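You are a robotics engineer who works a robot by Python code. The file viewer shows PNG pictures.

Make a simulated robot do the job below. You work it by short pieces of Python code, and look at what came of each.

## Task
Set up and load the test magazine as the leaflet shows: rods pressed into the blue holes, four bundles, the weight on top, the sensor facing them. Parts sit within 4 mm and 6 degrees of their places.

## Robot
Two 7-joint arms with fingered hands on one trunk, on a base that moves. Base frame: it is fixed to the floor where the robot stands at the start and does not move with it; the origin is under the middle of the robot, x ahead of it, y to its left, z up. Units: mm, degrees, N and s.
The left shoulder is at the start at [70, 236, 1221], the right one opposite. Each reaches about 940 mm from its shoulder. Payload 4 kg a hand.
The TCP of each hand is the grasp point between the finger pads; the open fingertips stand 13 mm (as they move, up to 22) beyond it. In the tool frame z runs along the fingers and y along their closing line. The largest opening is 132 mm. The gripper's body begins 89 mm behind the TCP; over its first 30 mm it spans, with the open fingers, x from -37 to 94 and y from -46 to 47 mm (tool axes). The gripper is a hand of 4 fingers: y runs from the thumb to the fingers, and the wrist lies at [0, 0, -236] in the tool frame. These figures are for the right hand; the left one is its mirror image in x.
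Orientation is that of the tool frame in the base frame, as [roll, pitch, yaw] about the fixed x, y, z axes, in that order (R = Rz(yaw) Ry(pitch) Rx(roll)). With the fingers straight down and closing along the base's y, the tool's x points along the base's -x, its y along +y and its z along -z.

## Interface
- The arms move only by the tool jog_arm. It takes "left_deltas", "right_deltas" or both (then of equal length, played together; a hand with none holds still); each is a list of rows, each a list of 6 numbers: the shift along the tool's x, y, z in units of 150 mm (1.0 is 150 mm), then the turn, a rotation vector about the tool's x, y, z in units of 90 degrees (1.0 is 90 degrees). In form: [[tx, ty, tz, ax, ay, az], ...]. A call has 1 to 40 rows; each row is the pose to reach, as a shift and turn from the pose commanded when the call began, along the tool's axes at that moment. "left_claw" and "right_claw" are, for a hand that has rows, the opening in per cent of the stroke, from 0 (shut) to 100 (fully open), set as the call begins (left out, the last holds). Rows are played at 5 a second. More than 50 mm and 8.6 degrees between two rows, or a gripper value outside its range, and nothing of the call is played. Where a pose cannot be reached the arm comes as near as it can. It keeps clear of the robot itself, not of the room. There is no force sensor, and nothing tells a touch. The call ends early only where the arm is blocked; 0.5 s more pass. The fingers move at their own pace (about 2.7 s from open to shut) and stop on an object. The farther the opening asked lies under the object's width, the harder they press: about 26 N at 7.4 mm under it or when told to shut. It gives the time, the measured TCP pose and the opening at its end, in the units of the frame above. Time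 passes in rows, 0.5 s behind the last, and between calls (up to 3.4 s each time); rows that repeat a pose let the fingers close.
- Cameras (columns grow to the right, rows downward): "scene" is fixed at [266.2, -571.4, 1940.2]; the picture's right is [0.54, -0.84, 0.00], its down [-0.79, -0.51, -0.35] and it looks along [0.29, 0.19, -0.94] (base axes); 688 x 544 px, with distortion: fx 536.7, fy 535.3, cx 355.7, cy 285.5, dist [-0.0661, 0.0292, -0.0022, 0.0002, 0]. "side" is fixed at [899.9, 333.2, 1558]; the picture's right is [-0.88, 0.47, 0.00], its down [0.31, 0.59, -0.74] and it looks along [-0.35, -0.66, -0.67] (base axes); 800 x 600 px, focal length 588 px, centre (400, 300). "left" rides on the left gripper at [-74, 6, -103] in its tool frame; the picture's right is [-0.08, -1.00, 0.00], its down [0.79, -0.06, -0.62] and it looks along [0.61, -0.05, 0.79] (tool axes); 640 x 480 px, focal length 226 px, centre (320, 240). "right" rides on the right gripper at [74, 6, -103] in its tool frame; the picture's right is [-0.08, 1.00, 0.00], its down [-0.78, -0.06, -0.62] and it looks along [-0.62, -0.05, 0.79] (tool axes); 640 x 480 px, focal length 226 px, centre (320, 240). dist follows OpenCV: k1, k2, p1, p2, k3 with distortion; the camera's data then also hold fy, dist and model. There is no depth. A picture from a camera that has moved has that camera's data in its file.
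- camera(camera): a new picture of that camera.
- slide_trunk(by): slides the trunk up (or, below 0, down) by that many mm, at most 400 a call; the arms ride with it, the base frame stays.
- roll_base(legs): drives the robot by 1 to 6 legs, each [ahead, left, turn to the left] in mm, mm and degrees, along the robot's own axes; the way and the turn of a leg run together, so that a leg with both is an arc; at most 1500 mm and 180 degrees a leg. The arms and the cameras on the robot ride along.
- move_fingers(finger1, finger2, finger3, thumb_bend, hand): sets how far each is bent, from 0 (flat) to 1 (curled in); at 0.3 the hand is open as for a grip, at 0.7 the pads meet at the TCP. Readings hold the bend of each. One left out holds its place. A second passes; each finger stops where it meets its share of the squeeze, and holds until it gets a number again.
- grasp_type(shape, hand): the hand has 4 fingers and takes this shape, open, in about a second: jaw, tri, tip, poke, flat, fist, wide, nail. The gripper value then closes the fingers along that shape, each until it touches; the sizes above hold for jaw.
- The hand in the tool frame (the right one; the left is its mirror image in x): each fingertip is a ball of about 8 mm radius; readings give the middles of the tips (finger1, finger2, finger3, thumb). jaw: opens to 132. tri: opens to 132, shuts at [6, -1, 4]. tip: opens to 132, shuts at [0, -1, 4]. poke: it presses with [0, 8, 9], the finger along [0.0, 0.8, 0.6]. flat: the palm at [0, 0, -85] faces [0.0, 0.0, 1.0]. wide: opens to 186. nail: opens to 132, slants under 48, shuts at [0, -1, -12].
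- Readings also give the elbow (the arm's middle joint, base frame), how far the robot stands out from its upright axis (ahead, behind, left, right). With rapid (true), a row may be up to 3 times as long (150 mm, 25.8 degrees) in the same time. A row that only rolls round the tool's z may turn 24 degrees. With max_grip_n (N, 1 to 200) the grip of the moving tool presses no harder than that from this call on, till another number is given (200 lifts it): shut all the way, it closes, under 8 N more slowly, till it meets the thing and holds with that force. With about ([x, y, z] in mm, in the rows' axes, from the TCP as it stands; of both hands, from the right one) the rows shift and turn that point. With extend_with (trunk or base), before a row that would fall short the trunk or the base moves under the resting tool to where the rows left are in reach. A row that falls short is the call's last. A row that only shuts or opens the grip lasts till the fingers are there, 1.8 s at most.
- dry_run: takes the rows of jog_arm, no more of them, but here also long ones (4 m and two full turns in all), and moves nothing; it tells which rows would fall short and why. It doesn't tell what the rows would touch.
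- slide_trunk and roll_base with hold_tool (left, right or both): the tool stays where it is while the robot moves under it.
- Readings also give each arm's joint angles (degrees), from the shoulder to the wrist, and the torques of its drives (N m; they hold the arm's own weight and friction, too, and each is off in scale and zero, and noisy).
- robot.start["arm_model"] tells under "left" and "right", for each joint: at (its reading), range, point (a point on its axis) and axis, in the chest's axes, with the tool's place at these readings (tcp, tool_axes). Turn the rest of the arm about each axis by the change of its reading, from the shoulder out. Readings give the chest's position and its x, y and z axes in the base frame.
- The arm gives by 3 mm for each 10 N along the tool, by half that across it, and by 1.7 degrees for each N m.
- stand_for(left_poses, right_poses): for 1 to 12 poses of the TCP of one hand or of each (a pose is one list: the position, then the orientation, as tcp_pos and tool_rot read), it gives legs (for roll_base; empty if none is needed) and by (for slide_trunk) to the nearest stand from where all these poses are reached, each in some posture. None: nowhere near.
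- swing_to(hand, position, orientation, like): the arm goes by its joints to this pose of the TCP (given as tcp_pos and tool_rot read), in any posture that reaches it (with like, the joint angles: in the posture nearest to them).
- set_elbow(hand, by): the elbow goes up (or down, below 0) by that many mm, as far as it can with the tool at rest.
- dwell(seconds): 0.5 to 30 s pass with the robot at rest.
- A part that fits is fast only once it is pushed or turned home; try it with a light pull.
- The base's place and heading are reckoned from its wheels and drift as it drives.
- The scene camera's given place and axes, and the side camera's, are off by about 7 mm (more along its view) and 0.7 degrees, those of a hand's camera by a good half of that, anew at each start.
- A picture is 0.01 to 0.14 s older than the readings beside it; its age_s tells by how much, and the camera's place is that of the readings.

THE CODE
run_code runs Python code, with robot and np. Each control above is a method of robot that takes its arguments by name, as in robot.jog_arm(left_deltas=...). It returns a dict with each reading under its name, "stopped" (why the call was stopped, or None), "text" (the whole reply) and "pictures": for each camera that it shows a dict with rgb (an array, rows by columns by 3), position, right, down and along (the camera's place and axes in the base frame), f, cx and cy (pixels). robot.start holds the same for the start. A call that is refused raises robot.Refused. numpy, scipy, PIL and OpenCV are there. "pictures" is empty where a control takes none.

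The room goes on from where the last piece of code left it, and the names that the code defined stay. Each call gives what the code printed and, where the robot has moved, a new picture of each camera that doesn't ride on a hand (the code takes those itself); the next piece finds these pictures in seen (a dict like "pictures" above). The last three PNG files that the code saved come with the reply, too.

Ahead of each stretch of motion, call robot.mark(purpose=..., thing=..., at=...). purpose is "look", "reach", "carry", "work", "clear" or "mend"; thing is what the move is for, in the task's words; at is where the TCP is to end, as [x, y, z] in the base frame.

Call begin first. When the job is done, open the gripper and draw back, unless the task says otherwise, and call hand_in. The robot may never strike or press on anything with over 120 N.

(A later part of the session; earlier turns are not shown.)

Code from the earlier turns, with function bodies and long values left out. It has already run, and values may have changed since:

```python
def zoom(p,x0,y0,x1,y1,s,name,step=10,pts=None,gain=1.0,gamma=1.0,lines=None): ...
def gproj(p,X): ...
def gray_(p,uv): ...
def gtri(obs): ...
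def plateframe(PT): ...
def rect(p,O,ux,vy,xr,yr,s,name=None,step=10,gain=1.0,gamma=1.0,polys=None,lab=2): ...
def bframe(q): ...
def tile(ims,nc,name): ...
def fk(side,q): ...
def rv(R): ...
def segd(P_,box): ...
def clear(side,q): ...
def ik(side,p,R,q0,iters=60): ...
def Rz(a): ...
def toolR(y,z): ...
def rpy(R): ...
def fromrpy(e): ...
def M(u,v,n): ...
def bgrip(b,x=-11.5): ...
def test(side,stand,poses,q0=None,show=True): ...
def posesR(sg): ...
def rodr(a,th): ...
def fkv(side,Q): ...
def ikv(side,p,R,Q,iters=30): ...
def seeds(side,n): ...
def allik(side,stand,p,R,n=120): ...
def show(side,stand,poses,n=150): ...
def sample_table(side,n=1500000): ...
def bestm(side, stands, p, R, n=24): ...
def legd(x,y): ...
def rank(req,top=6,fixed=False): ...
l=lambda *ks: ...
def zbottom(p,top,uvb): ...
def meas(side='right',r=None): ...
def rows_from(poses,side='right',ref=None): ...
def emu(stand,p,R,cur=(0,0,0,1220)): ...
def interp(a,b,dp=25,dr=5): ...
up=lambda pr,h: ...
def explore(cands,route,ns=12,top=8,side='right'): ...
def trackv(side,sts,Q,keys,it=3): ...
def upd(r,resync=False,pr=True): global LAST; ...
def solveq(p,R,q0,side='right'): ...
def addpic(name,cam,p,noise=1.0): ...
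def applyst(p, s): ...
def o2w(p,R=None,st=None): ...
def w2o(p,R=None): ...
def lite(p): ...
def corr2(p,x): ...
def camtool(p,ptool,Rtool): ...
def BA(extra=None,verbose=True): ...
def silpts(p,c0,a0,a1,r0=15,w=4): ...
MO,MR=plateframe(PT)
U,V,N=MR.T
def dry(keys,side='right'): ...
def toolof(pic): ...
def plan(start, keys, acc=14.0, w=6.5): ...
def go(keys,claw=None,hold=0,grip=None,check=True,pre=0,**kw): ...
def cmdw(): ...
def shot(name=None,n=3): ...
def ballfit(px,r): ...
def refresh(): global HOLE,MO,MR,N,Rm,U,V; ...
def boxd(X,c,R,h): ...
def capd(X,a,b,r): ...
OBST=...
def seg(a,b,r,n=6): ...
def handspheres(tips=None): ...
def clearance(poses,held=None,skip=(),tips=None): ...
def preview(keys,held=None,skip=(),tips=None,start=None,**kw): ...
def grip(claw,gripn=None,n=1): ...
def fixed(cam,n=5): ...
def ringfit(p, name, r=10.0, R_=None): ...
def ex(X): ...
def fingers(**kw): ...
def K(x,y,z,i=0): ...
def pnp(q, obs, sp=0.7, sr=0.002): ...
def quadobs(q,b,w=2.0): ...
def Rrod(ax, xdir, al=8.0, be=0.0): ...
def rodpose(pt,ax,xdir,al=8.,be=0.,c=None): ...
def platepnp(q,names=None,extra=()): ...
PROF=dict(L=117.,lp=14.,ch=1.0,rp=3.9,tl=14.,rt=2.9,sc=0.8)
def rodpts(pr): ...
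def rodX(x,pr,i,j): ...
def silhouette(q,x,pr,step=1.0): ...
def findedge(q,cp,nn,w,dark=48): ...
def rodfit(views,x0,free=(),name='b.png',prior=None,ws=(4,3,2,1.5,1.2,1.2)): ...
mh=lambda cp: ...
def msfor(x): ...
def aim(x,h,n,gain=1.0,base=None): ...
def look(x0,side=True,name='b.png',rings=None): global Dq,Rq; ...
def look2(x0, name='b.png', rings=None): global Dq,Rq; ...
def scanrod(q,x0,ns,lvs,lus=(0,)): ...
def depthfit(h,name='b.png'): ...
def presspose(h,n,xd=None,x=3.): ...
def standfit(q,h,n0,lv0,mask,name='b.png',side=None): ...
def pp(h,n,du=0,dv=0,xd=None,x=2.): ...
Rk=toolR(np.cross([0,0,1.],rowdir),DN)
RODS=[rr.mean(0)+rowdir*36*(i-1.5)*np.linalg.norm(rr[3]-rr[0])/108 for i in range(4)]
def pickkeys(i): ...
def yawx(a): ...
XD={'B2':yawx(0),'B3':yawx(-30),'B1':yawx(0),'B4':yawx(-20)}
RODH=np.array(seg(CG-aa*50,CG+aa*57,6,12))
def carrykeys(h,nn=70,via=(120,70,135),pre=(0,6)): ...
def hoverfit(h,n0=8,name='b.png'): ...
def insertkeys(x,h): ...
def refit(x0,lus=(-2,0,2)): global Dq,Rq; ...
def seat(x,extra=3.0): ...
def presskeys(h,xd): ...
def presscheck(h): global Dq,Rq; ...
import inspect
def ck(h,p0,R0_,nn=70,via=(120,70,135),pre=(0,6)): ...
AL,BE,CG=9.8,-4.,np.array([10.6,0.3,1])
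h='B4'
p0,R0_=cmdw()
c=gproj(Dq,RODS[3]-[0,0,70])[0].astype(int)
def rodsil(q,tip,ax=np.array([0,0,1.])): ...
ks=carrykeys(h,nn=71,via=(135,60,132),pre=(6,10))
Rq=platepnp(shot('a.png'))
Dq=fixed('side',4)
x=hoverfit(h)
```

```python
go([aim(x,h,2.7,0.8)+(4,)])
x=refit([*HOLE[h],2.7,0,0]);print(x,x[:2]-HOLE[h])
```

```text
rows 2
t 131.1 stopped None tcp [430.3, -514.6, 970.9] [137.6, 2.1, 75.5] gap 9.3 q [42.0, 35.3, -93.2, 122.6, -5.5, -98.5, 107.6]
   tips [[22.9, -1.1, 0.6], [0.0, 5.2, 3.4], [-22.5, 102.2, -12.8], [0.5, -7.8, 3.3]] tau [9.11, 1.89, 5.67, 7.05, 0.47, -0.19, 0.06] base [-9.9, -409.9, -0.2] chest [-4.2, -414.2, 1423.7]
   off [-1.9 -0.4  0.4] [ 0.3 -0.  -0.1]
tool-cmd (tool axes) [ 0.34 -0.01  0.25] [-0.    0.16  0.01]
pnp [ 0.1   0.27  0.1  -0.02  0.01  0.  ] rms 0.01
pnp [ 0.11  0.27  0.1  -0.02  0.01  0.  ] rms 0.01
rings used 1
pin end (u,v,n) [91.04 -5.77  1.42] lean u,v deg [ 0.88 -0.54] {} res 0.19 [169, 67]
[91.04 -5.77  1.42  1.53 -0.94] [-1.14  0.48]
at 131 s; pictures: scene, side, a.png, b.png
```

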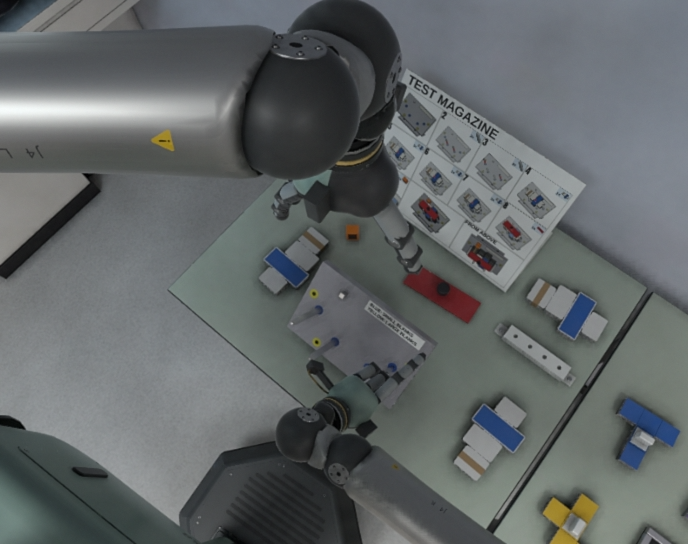

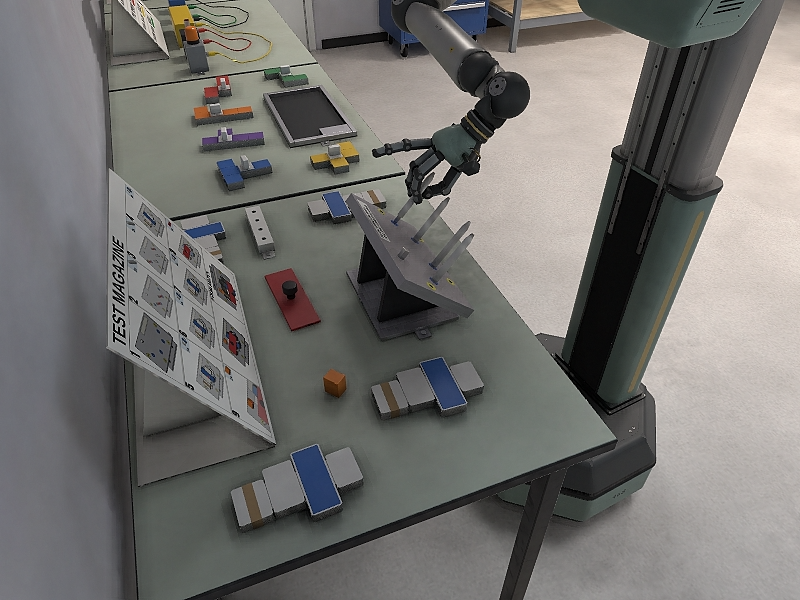

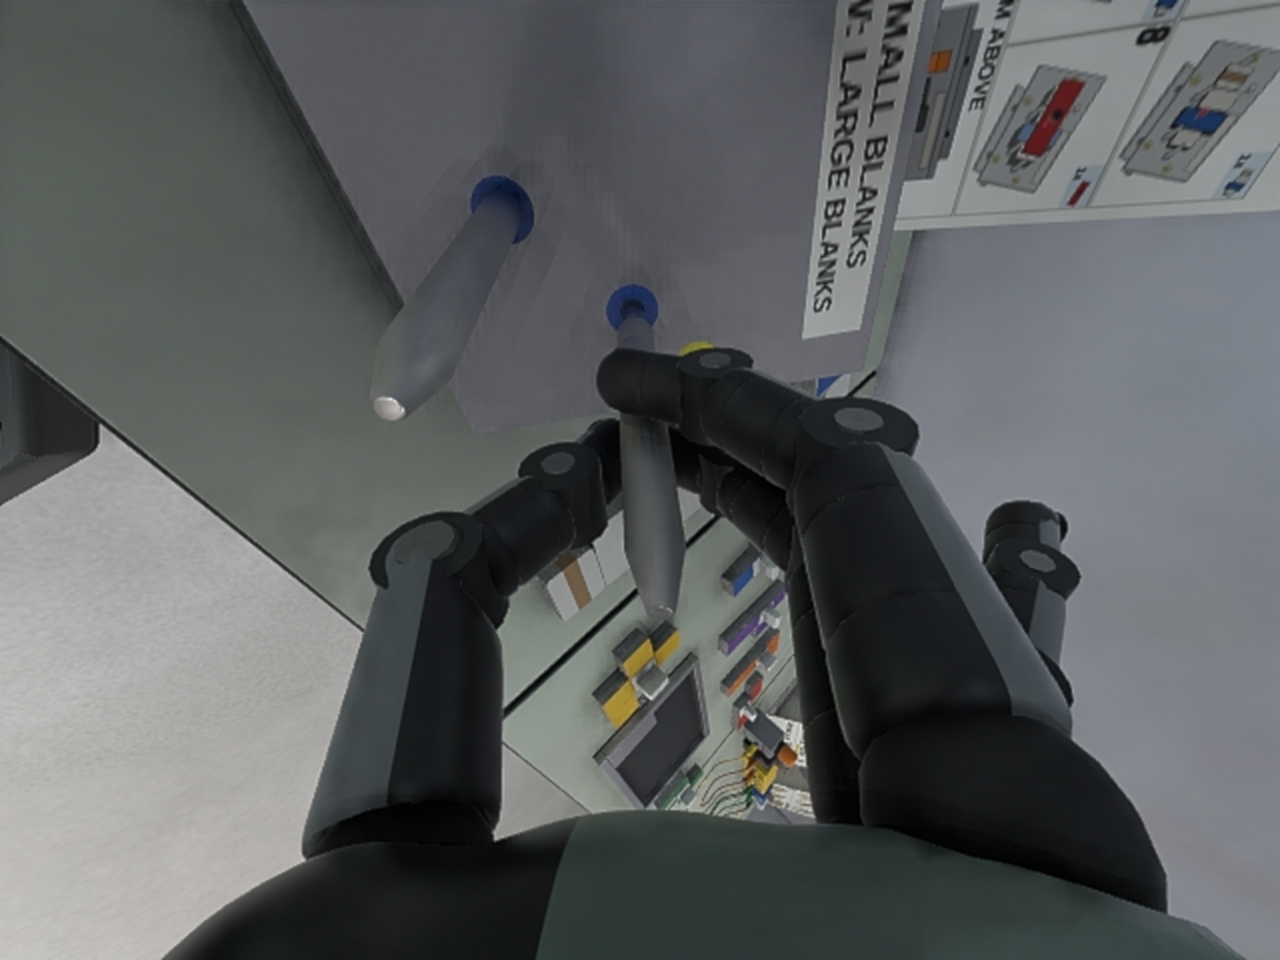

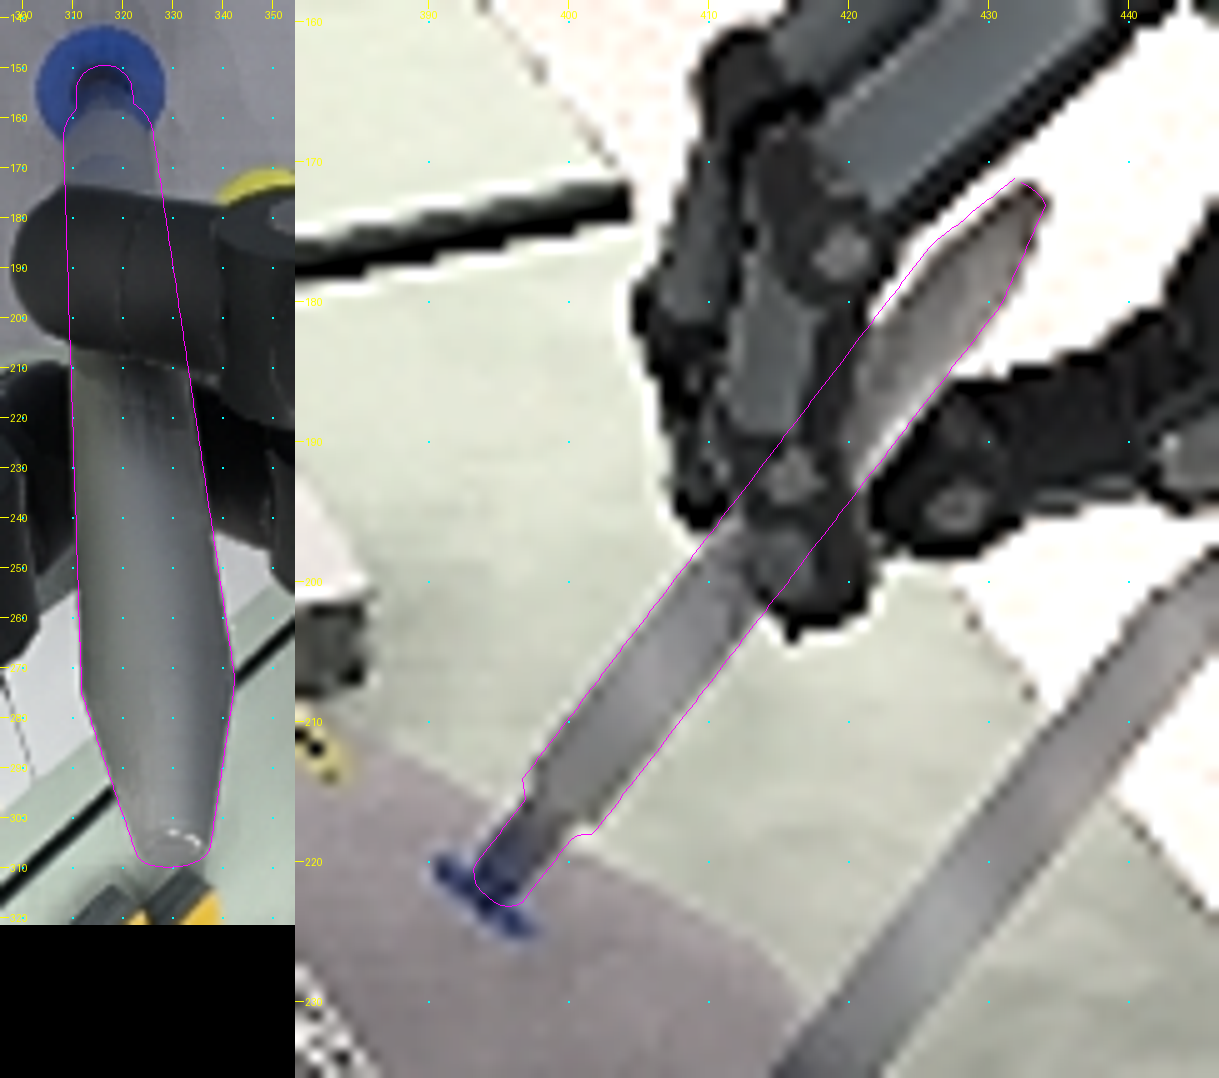

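```python
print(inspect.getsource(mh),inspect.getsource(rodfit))
x0=np.array([92.6,-5.7,1.7,-1.2,-0.5])
zoom(Rq,296,136,336,176,22,'a.png',gain=2.0,lines=[silhouette(Rq,x0,PROF,.5)[0]])
x=rodfit([(Rq,lambda cp:mh(cp)&(cp[:,1]>158)),(Dq,msfor(x0))],x0,ws=(1.5,1.2,1.2,1.0))[0];print(x,x[:2]-HOLE[h])
```

```text
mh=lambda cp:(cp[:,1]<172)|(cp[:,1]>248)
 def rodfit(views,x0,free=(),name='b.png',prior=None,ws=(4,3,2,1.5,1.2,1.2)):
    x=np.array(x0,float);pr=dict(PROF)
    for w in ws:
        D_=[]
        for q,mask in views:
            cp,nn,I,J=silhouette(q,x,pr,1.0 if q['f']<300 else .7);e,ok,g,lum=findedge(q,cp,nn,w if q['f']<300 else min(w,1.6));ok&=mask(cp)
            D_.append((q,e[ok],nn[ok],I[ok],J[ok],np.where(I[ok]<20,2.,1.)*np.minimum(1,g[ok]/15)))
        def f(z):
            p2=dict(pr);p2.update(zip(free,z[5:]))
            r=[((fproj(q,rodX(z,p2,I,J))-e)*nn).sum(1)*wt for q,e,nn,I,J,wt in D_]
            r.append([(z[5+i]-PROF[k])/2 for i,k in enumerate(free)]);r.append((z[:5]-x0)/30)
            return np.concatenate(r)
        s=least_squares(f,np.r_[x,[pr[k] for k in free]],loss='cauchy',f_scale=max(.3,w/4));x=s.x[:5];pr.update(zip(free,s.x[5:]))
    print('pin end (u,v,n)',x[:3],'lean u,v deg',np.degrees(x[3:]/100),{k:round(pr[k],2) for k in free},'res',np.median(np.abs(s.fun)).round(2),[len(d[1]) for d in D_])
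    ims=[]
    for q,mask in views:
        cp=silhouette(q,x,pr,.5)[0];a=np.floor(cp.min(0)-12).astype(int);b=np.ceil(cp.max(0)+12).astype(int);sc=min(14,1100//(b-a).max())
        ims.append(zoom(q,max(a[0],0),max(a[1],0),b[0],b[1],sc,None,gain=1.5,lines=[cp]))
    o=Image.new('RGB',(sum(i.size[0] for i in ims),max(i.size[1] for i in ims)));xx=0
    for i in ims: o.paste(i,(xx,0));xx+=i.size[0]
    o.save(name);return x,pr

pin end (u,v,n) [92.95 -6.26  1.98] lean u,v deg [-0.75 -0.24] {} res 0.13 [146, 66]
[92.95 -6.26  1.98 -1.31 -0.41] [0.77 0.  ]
at 131 s; pictures: a.png, b.png
```

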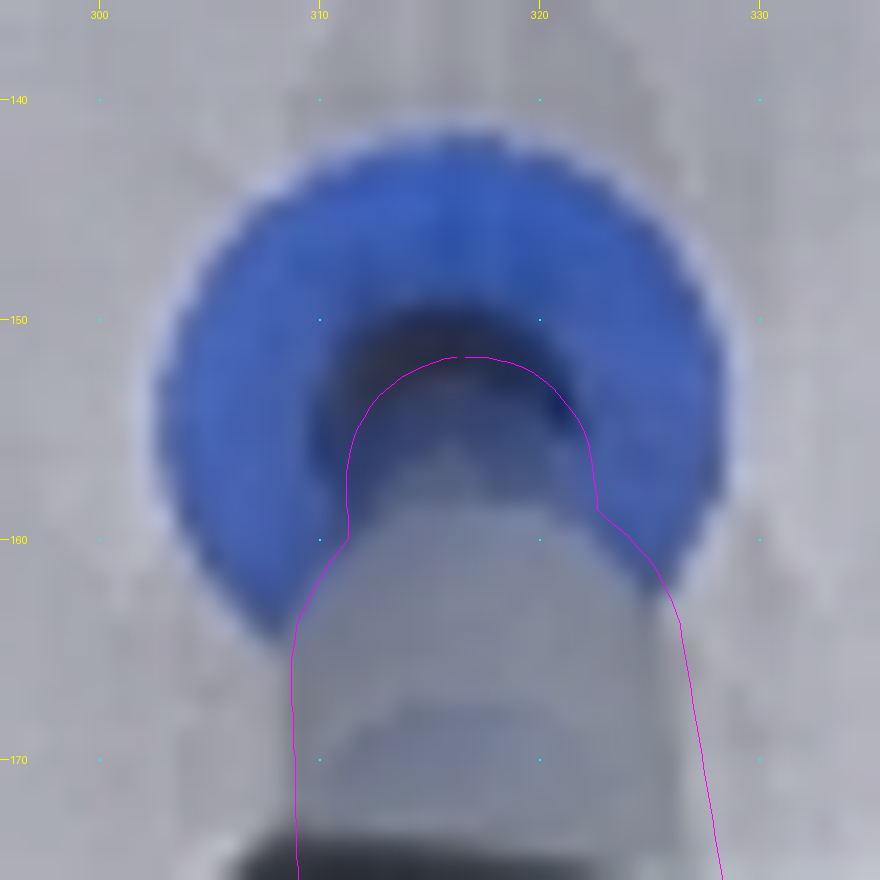

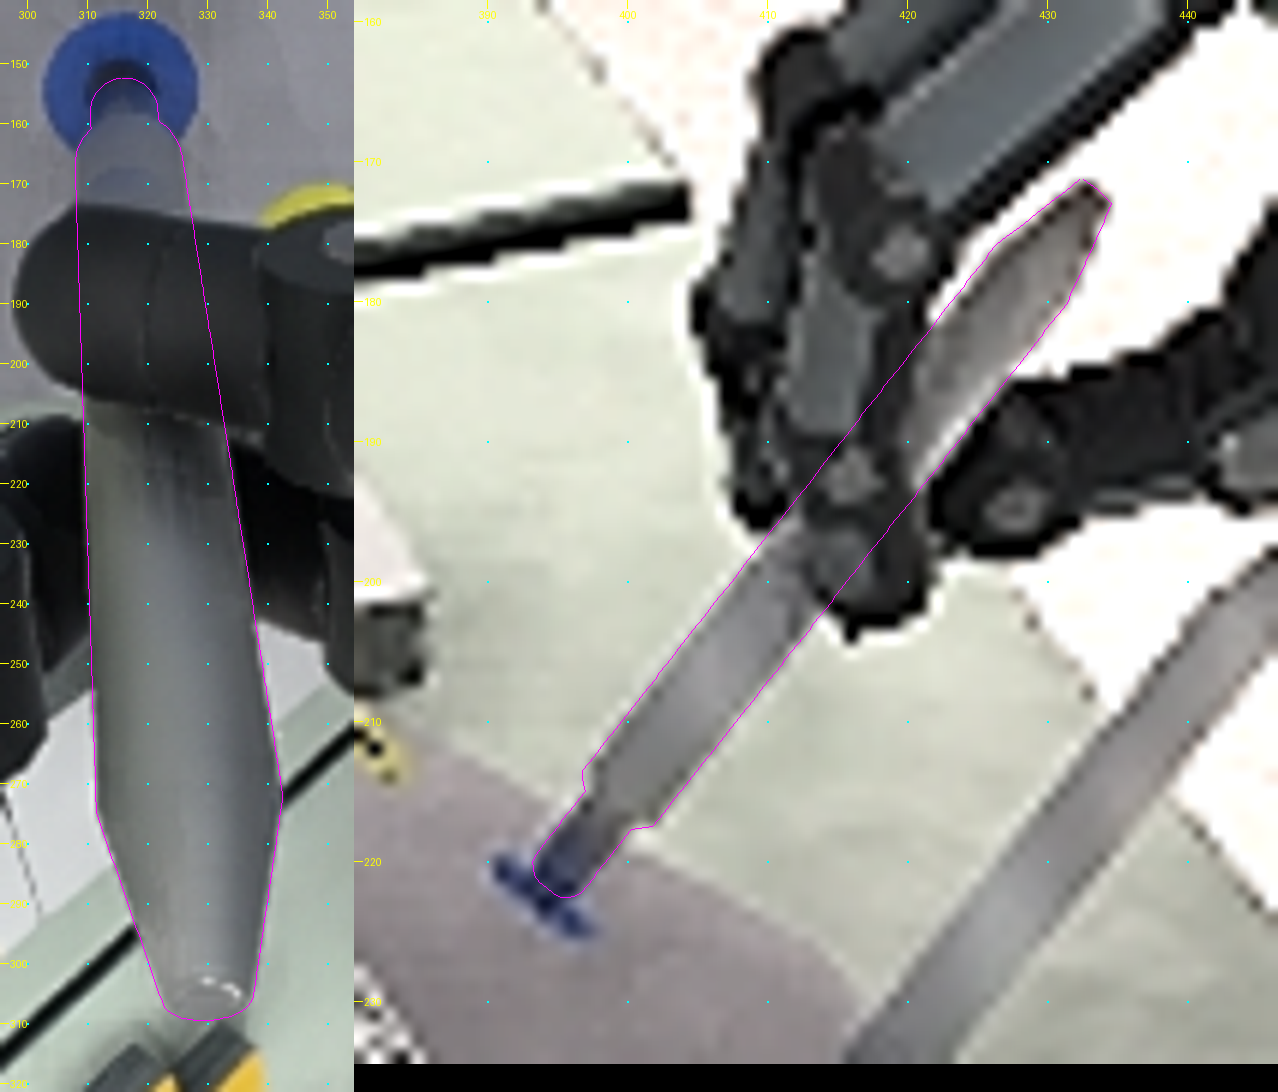

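```python
p0,R0_=cmdw()
go([(p0-U*0.4-N*7.5,R0_,2.6)])
Rq=platepnp(shot('a.png'));Dq=fixed('side',4)
print('hand-cmd',(Rq['tool'][0]-cmdw()[0])@MR)
x0=np.array([*HOLE[h],-5,-1.2,-0.4]);x0=scanrod(Rq,x0,np.arange(-8,3,.5),np.arange(-6,6.1,.4),(-2,-1,0))
x=rodfit([(Rq,lambda cp:mh(cp)&(cp[:,1]>161)),(Dq,msfor(x0))],x0,ws=(2.5,2,1.5,1.2,1.0))[0];print(x,x[:2]-HOLE[h])
```

```text
rows 3
t 132.0 stopped None tcp [436.6, -514.9, 965.6] [137.6, 2.1, 75.5] gap 9.2 q [42.1, 35.2, -93.2, 121.5, -5.5, -97.5, 107.6]
   tips [[22.7, -1.8, -0.2], [0.0, 5.2, 3.4], [-22.5, 102.2, -12.8], [0.5, -7.8, 3.3]] tau [9.6, 1.8, 5.98, 5.88, 0.52, -0.22, 0.03] base [-9.9, -409.9, -0.2] chest [-4.4, -413.7, 1423.8]
   off [-0.4 -0.6  0.8] [ 0.3 -0.  -0.1]
tool-cmd (tool axes) [-0.46  0.44 -2.21] [-0.01  0.14  0.15]
pnp [ 0.17 -0.51 -0.16  0.04  0.01  0.  ] rms 0.02
pnp [ 0.16 -0.52 -0.16  0.04  0.01  0.  ] rms 0.02
rings used 1
hand-cmd [-0.29  0.61  1.97]
pin end (u,v,n) [92.04 -6.33 -2.83] lean u,v deg [-0.48  0.15] {} res 0.12 [152, 72]
[92.04 -6.33 -2.83 -0.84  0.26] [-0.14 -0.07]
at 132 s; pictures: scene, side, a.png, b.png
```

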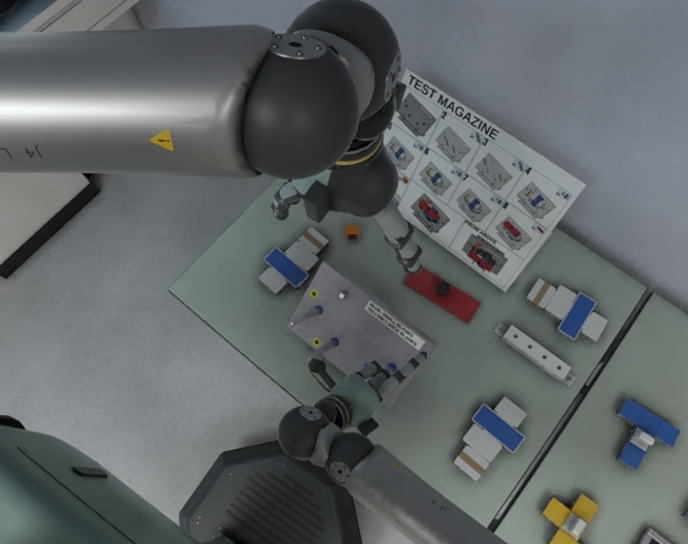

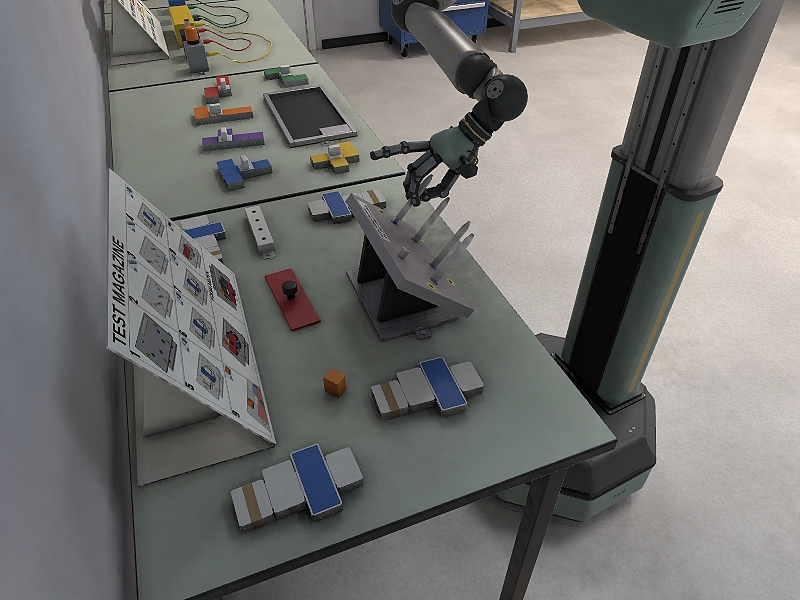

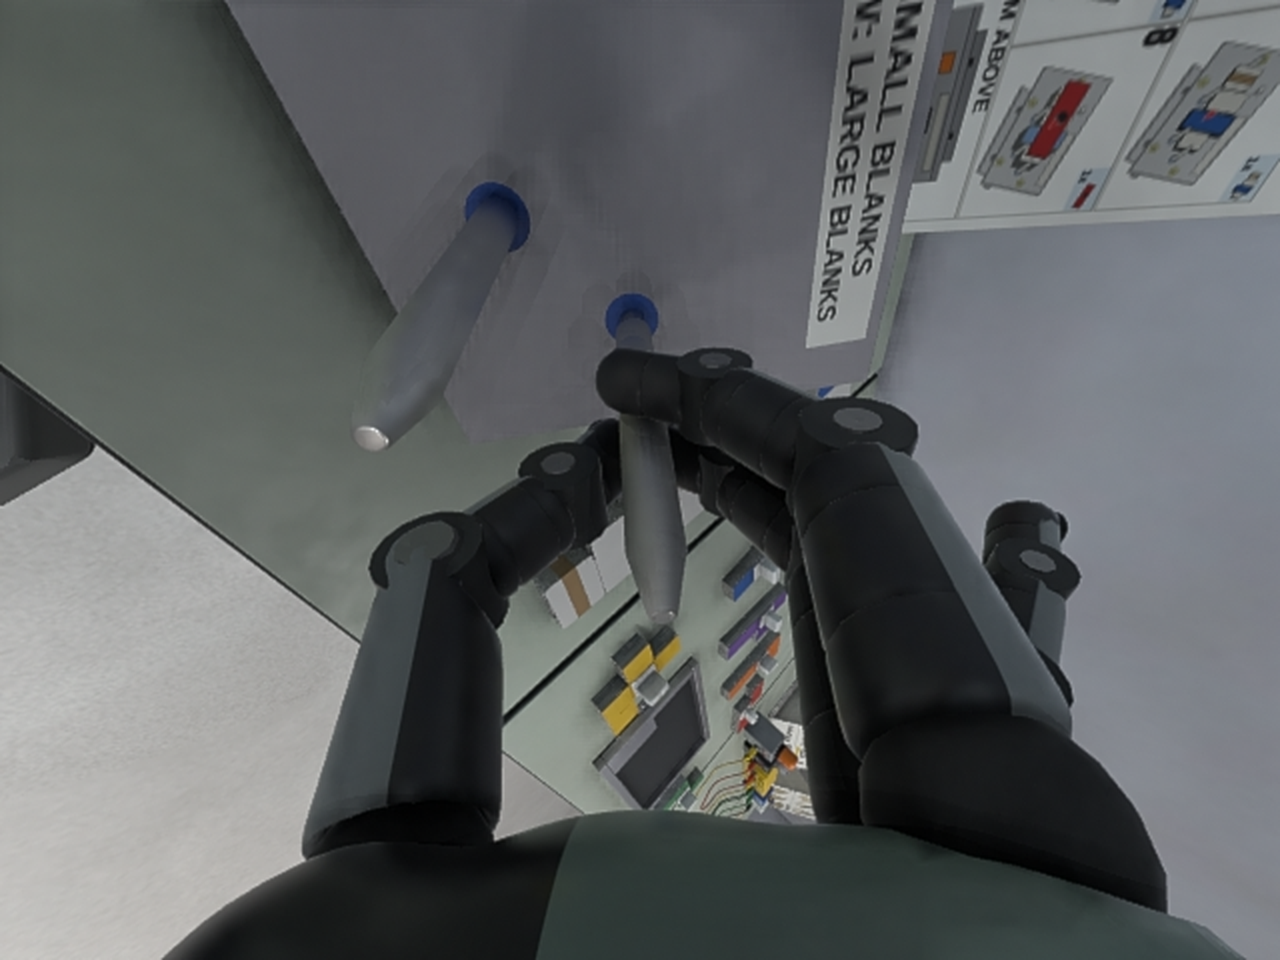

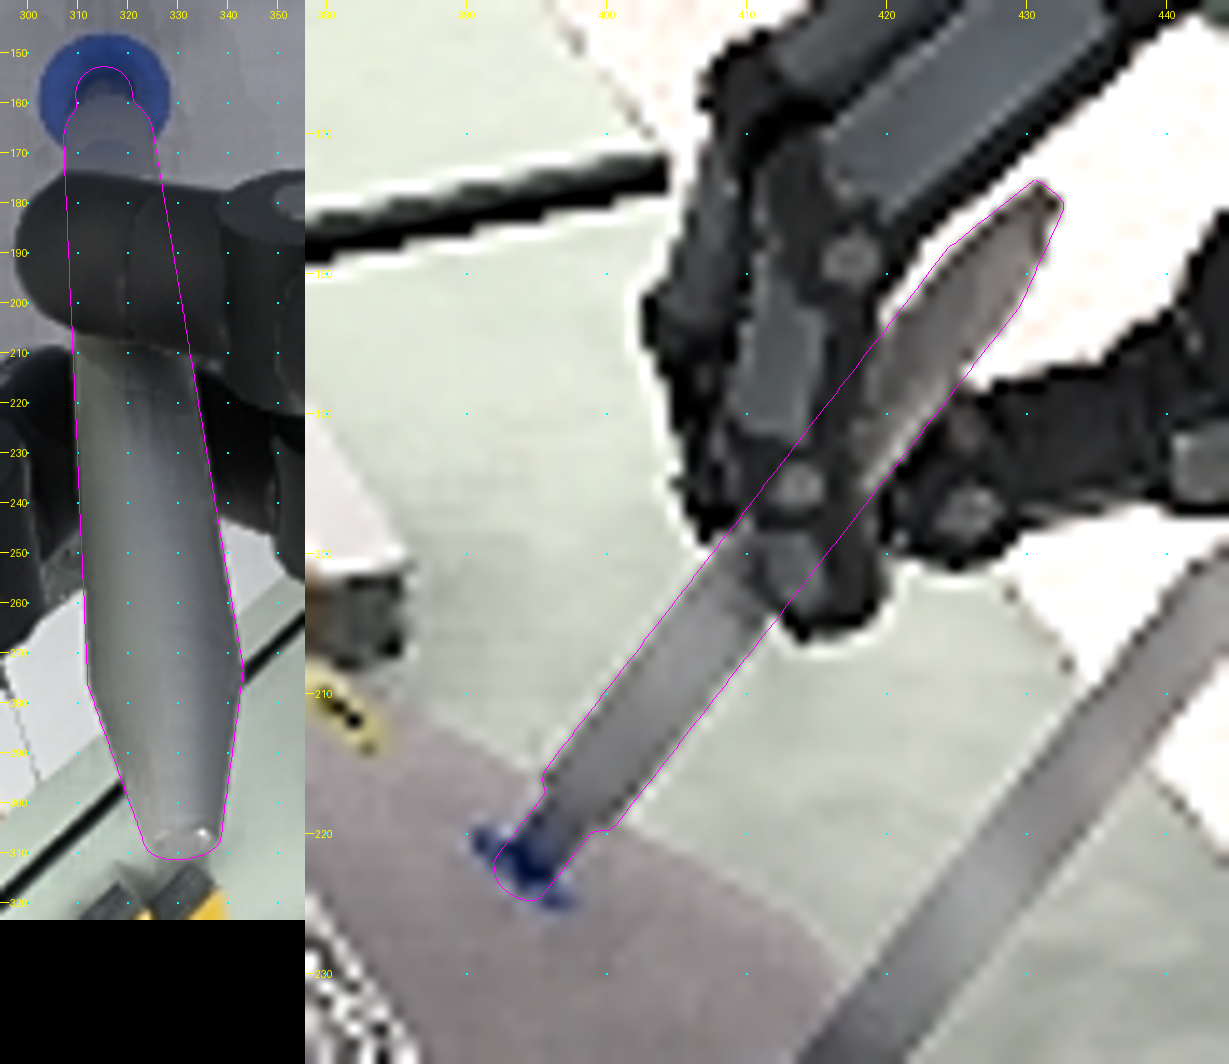

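```python
go(seat(x,2.3))
Rq=platepnp(shot('a.png'));Dq=fixed('side',4)
print('hand-cmd',(Rq['tool'][0]-cmdw()[0])@MR)
x=depthfit(h);print(x,x[:2]-HOLE[h])
```

```text
rows 4
t 133.0 stopped None tcp [439.6, -513.9, 959.9] [137.6, 2.0, 75.6] gap 9.2 q [42.3, 35.2, -93.5, 120.2, -5.6, -96.2, 108.0]
   tips [[22.7, -1.8, -0.2], [0.2, 3.7, 3.6], [-22.5, 102.2, -12.8], [0.5, -7.8, 3.3]] tau [9.67, 1.6, 6.38, 4.19, 0.54, -0.06, 0.07] base [-9.9, -409.9, -0.2] chest [-4.7, -413.3, 1425.0]
   off [-2.9  1.4  1.9] [ 0.3 -0.  -0. ]
tool-cmd (tool axes) [-0.1  -0.51 -3.72] [-0.    0.33  0.2 ]
pnp [ 0.86 -0.31 -0.09  0.02  0.04  0.01] rms 0.03
pnp [ 0.87 -0.32 -0.09  0.02  0.04  0.01] rms 0.03
rings used 1
hand-cmd [-0.58  0.36  3.54]
scan [ 92.18  -6.26 -10.     2.    -1.4 ]
pin end (u,v,n) [91.91 -6.24 -8.92] lean u,v deg [ 0.06 -0.71] {} res 0.11 [159, 34]
[91.91 -6.24 -8.92  0.1  -1.24] [-0.27  0.01]
at 133 s; pictures: scene, side, a.png, b.png
```

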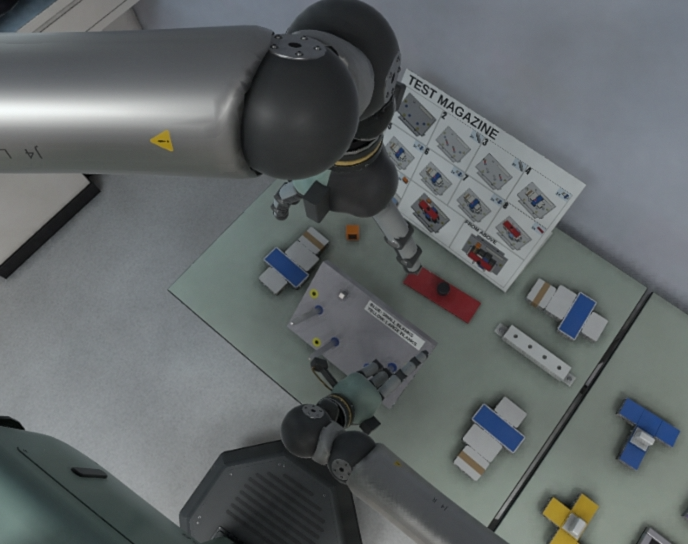

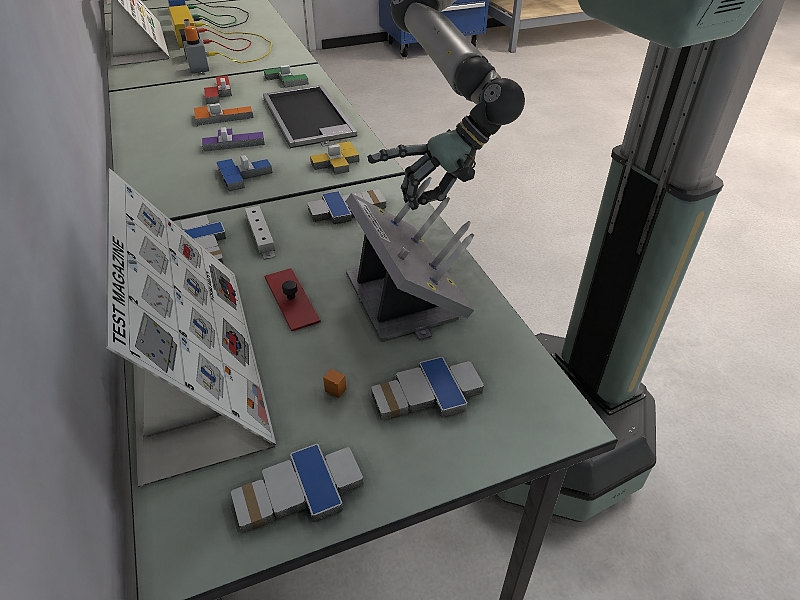

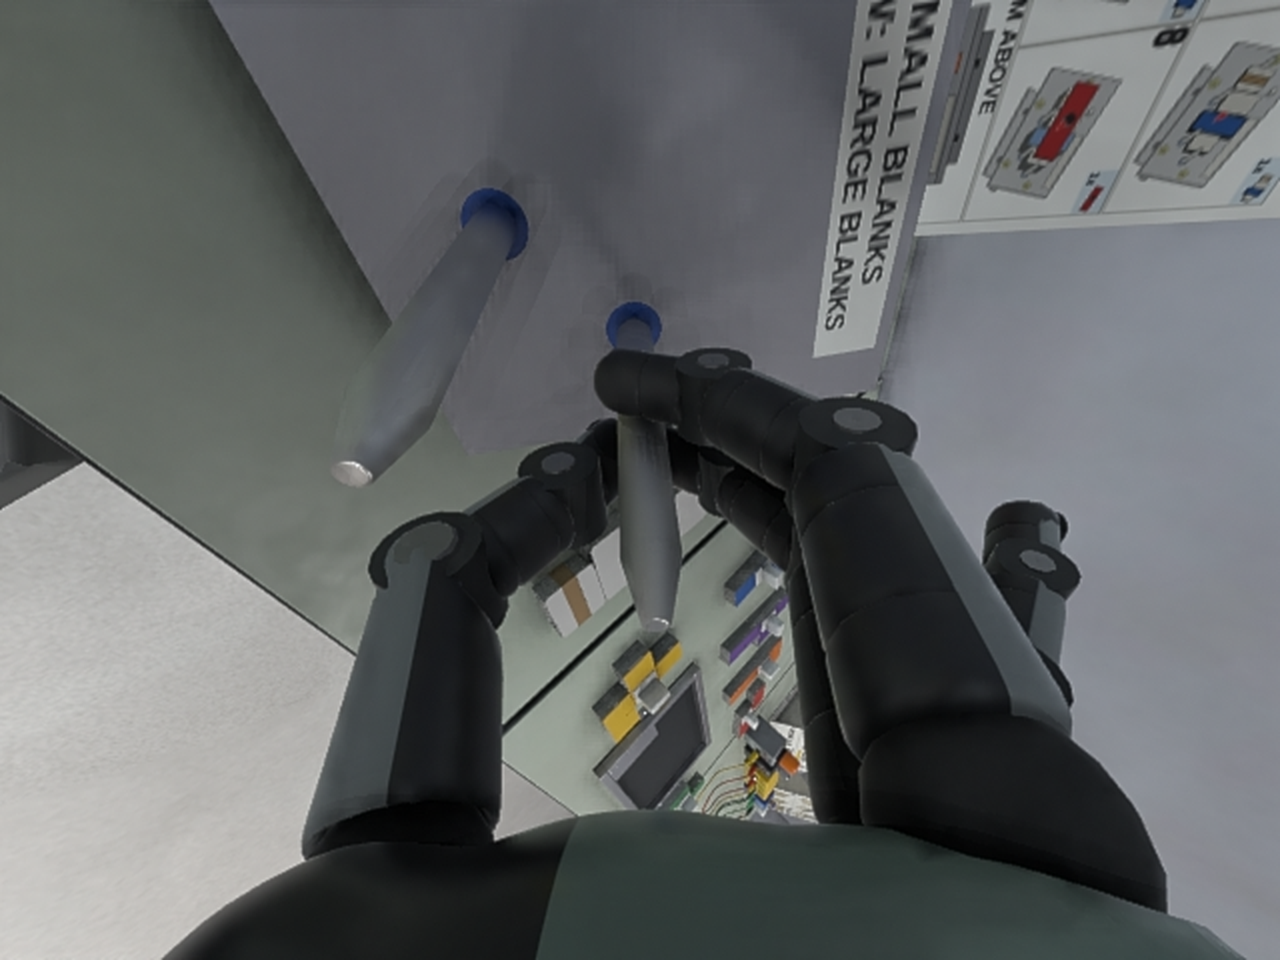

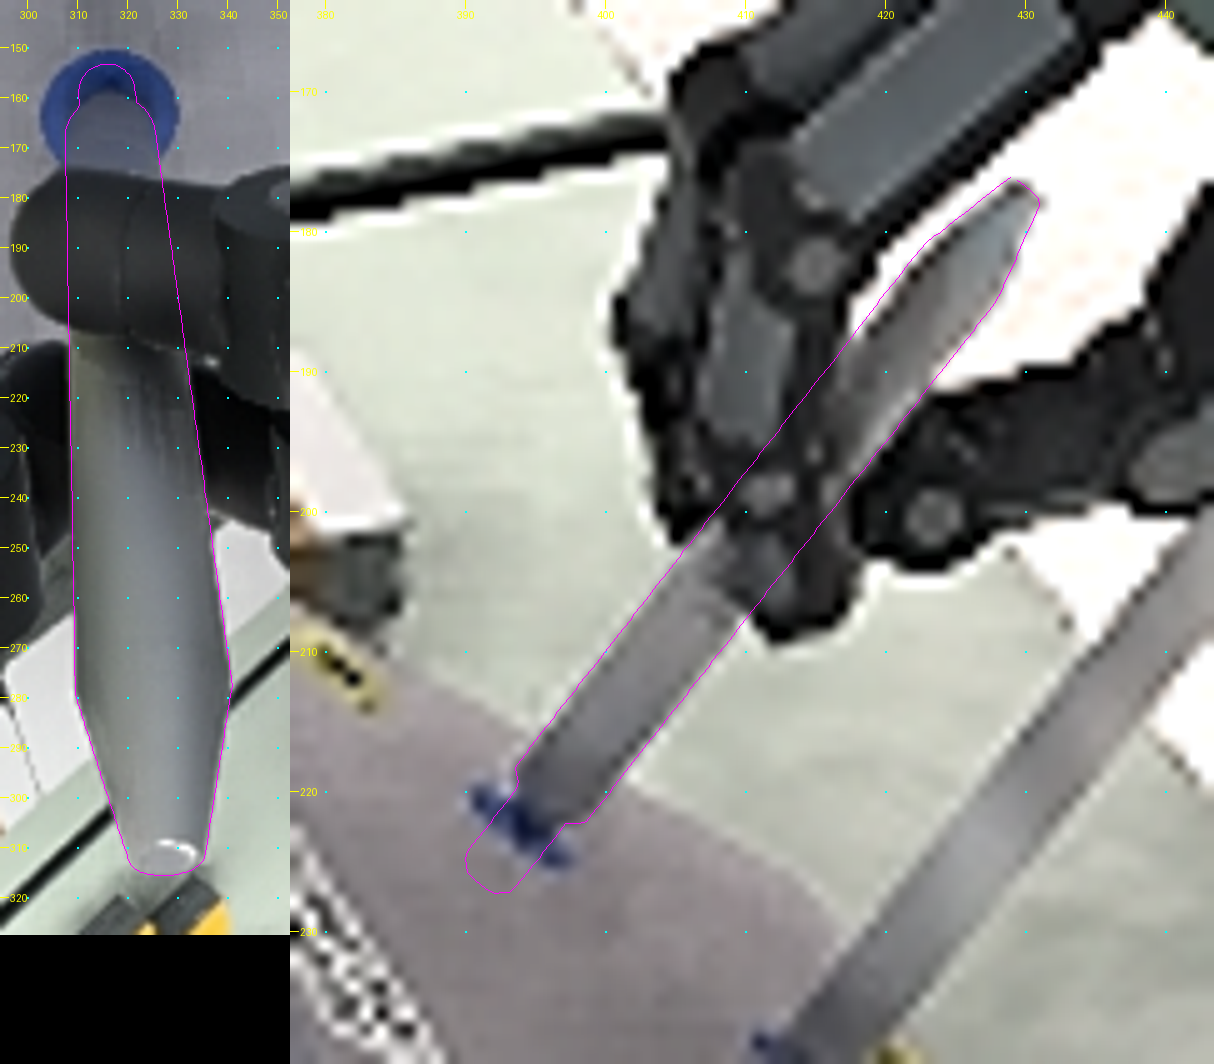

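```python
robot.mark(purpose='work',thing='press the rod home in blue hole B4',at=[float(v) for v in pp(h,3,1.2,0.8,XD[h])[0]])
upd(robot.grasp_type(shape='wide',hand='right'))
go(presskeys(h,XD[h]),hold=1)
print(presscheck(h))
```

```text
t 133.9 stopped None tcp [440.9, -515.4, 957.8] [137.5, 2.1, 75.6] gap 37.2 q [42.4, 35.2, -93.6, 120.0, -5.6, -96.0, 108.0]
   tips [[22.6, -0.6, -2.0], [0.1, 7.4, 3.7], [-22.5, 102.2, -12.8], [-0.2, -11.3, 2.9]] tau [9.01, 2.38, 6.51, 5.41, 0.62, -0.19, -0.02] base [-9.9, -409.9, -0.2] chest [-4.9, -412.3, 1423.1]
rows 13
t 136.8 stopped None tcp [470.3, -507.9, 929.6] [140.3, -3.6, 80.1] gap 185.4 q [40.7, 37.6, -90.1, 114.6, -5.5, -80.6, 105.4]
   tips [[23.8, 101.2, -12.3], [-0.1, 101.9, -11.5], [-22.5, 102.2, -12.8], [-0.5, -102.7, -17.0]] tau [9.0, 5.08, 6.72, -0.86, 0.56, 0.13, -0.04] base [-10.0, -409.9, -0.2] chest [-7.8, -412.6, 1424.0]
   off [-6.   3.   5.9] [0.4 0.1 0.1]
tool-cmd (tool axes) [ 1.41 -2.12 -7.36] [0.21 0.31 0.12]
pnp [ 1.28 -0.37 -0.13  0.02  0.05 -0.01] rms 0.01
pnp [ 1.29 -0.37 -0.13  0.02  0.05 -0.01] rms 0.01
rings used 1
hand in plate [93.61 -6.17 10.21] hand-cmd [-1.76 -0.54  7.21]
depth -15.54 lean [ 0.9  -1.05] 0.17 359
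[ 92.06  -6.11 -15.54   1.57  -1.83]
at 137 s; pictures: scene, side, a.png, c.png, b.png
```

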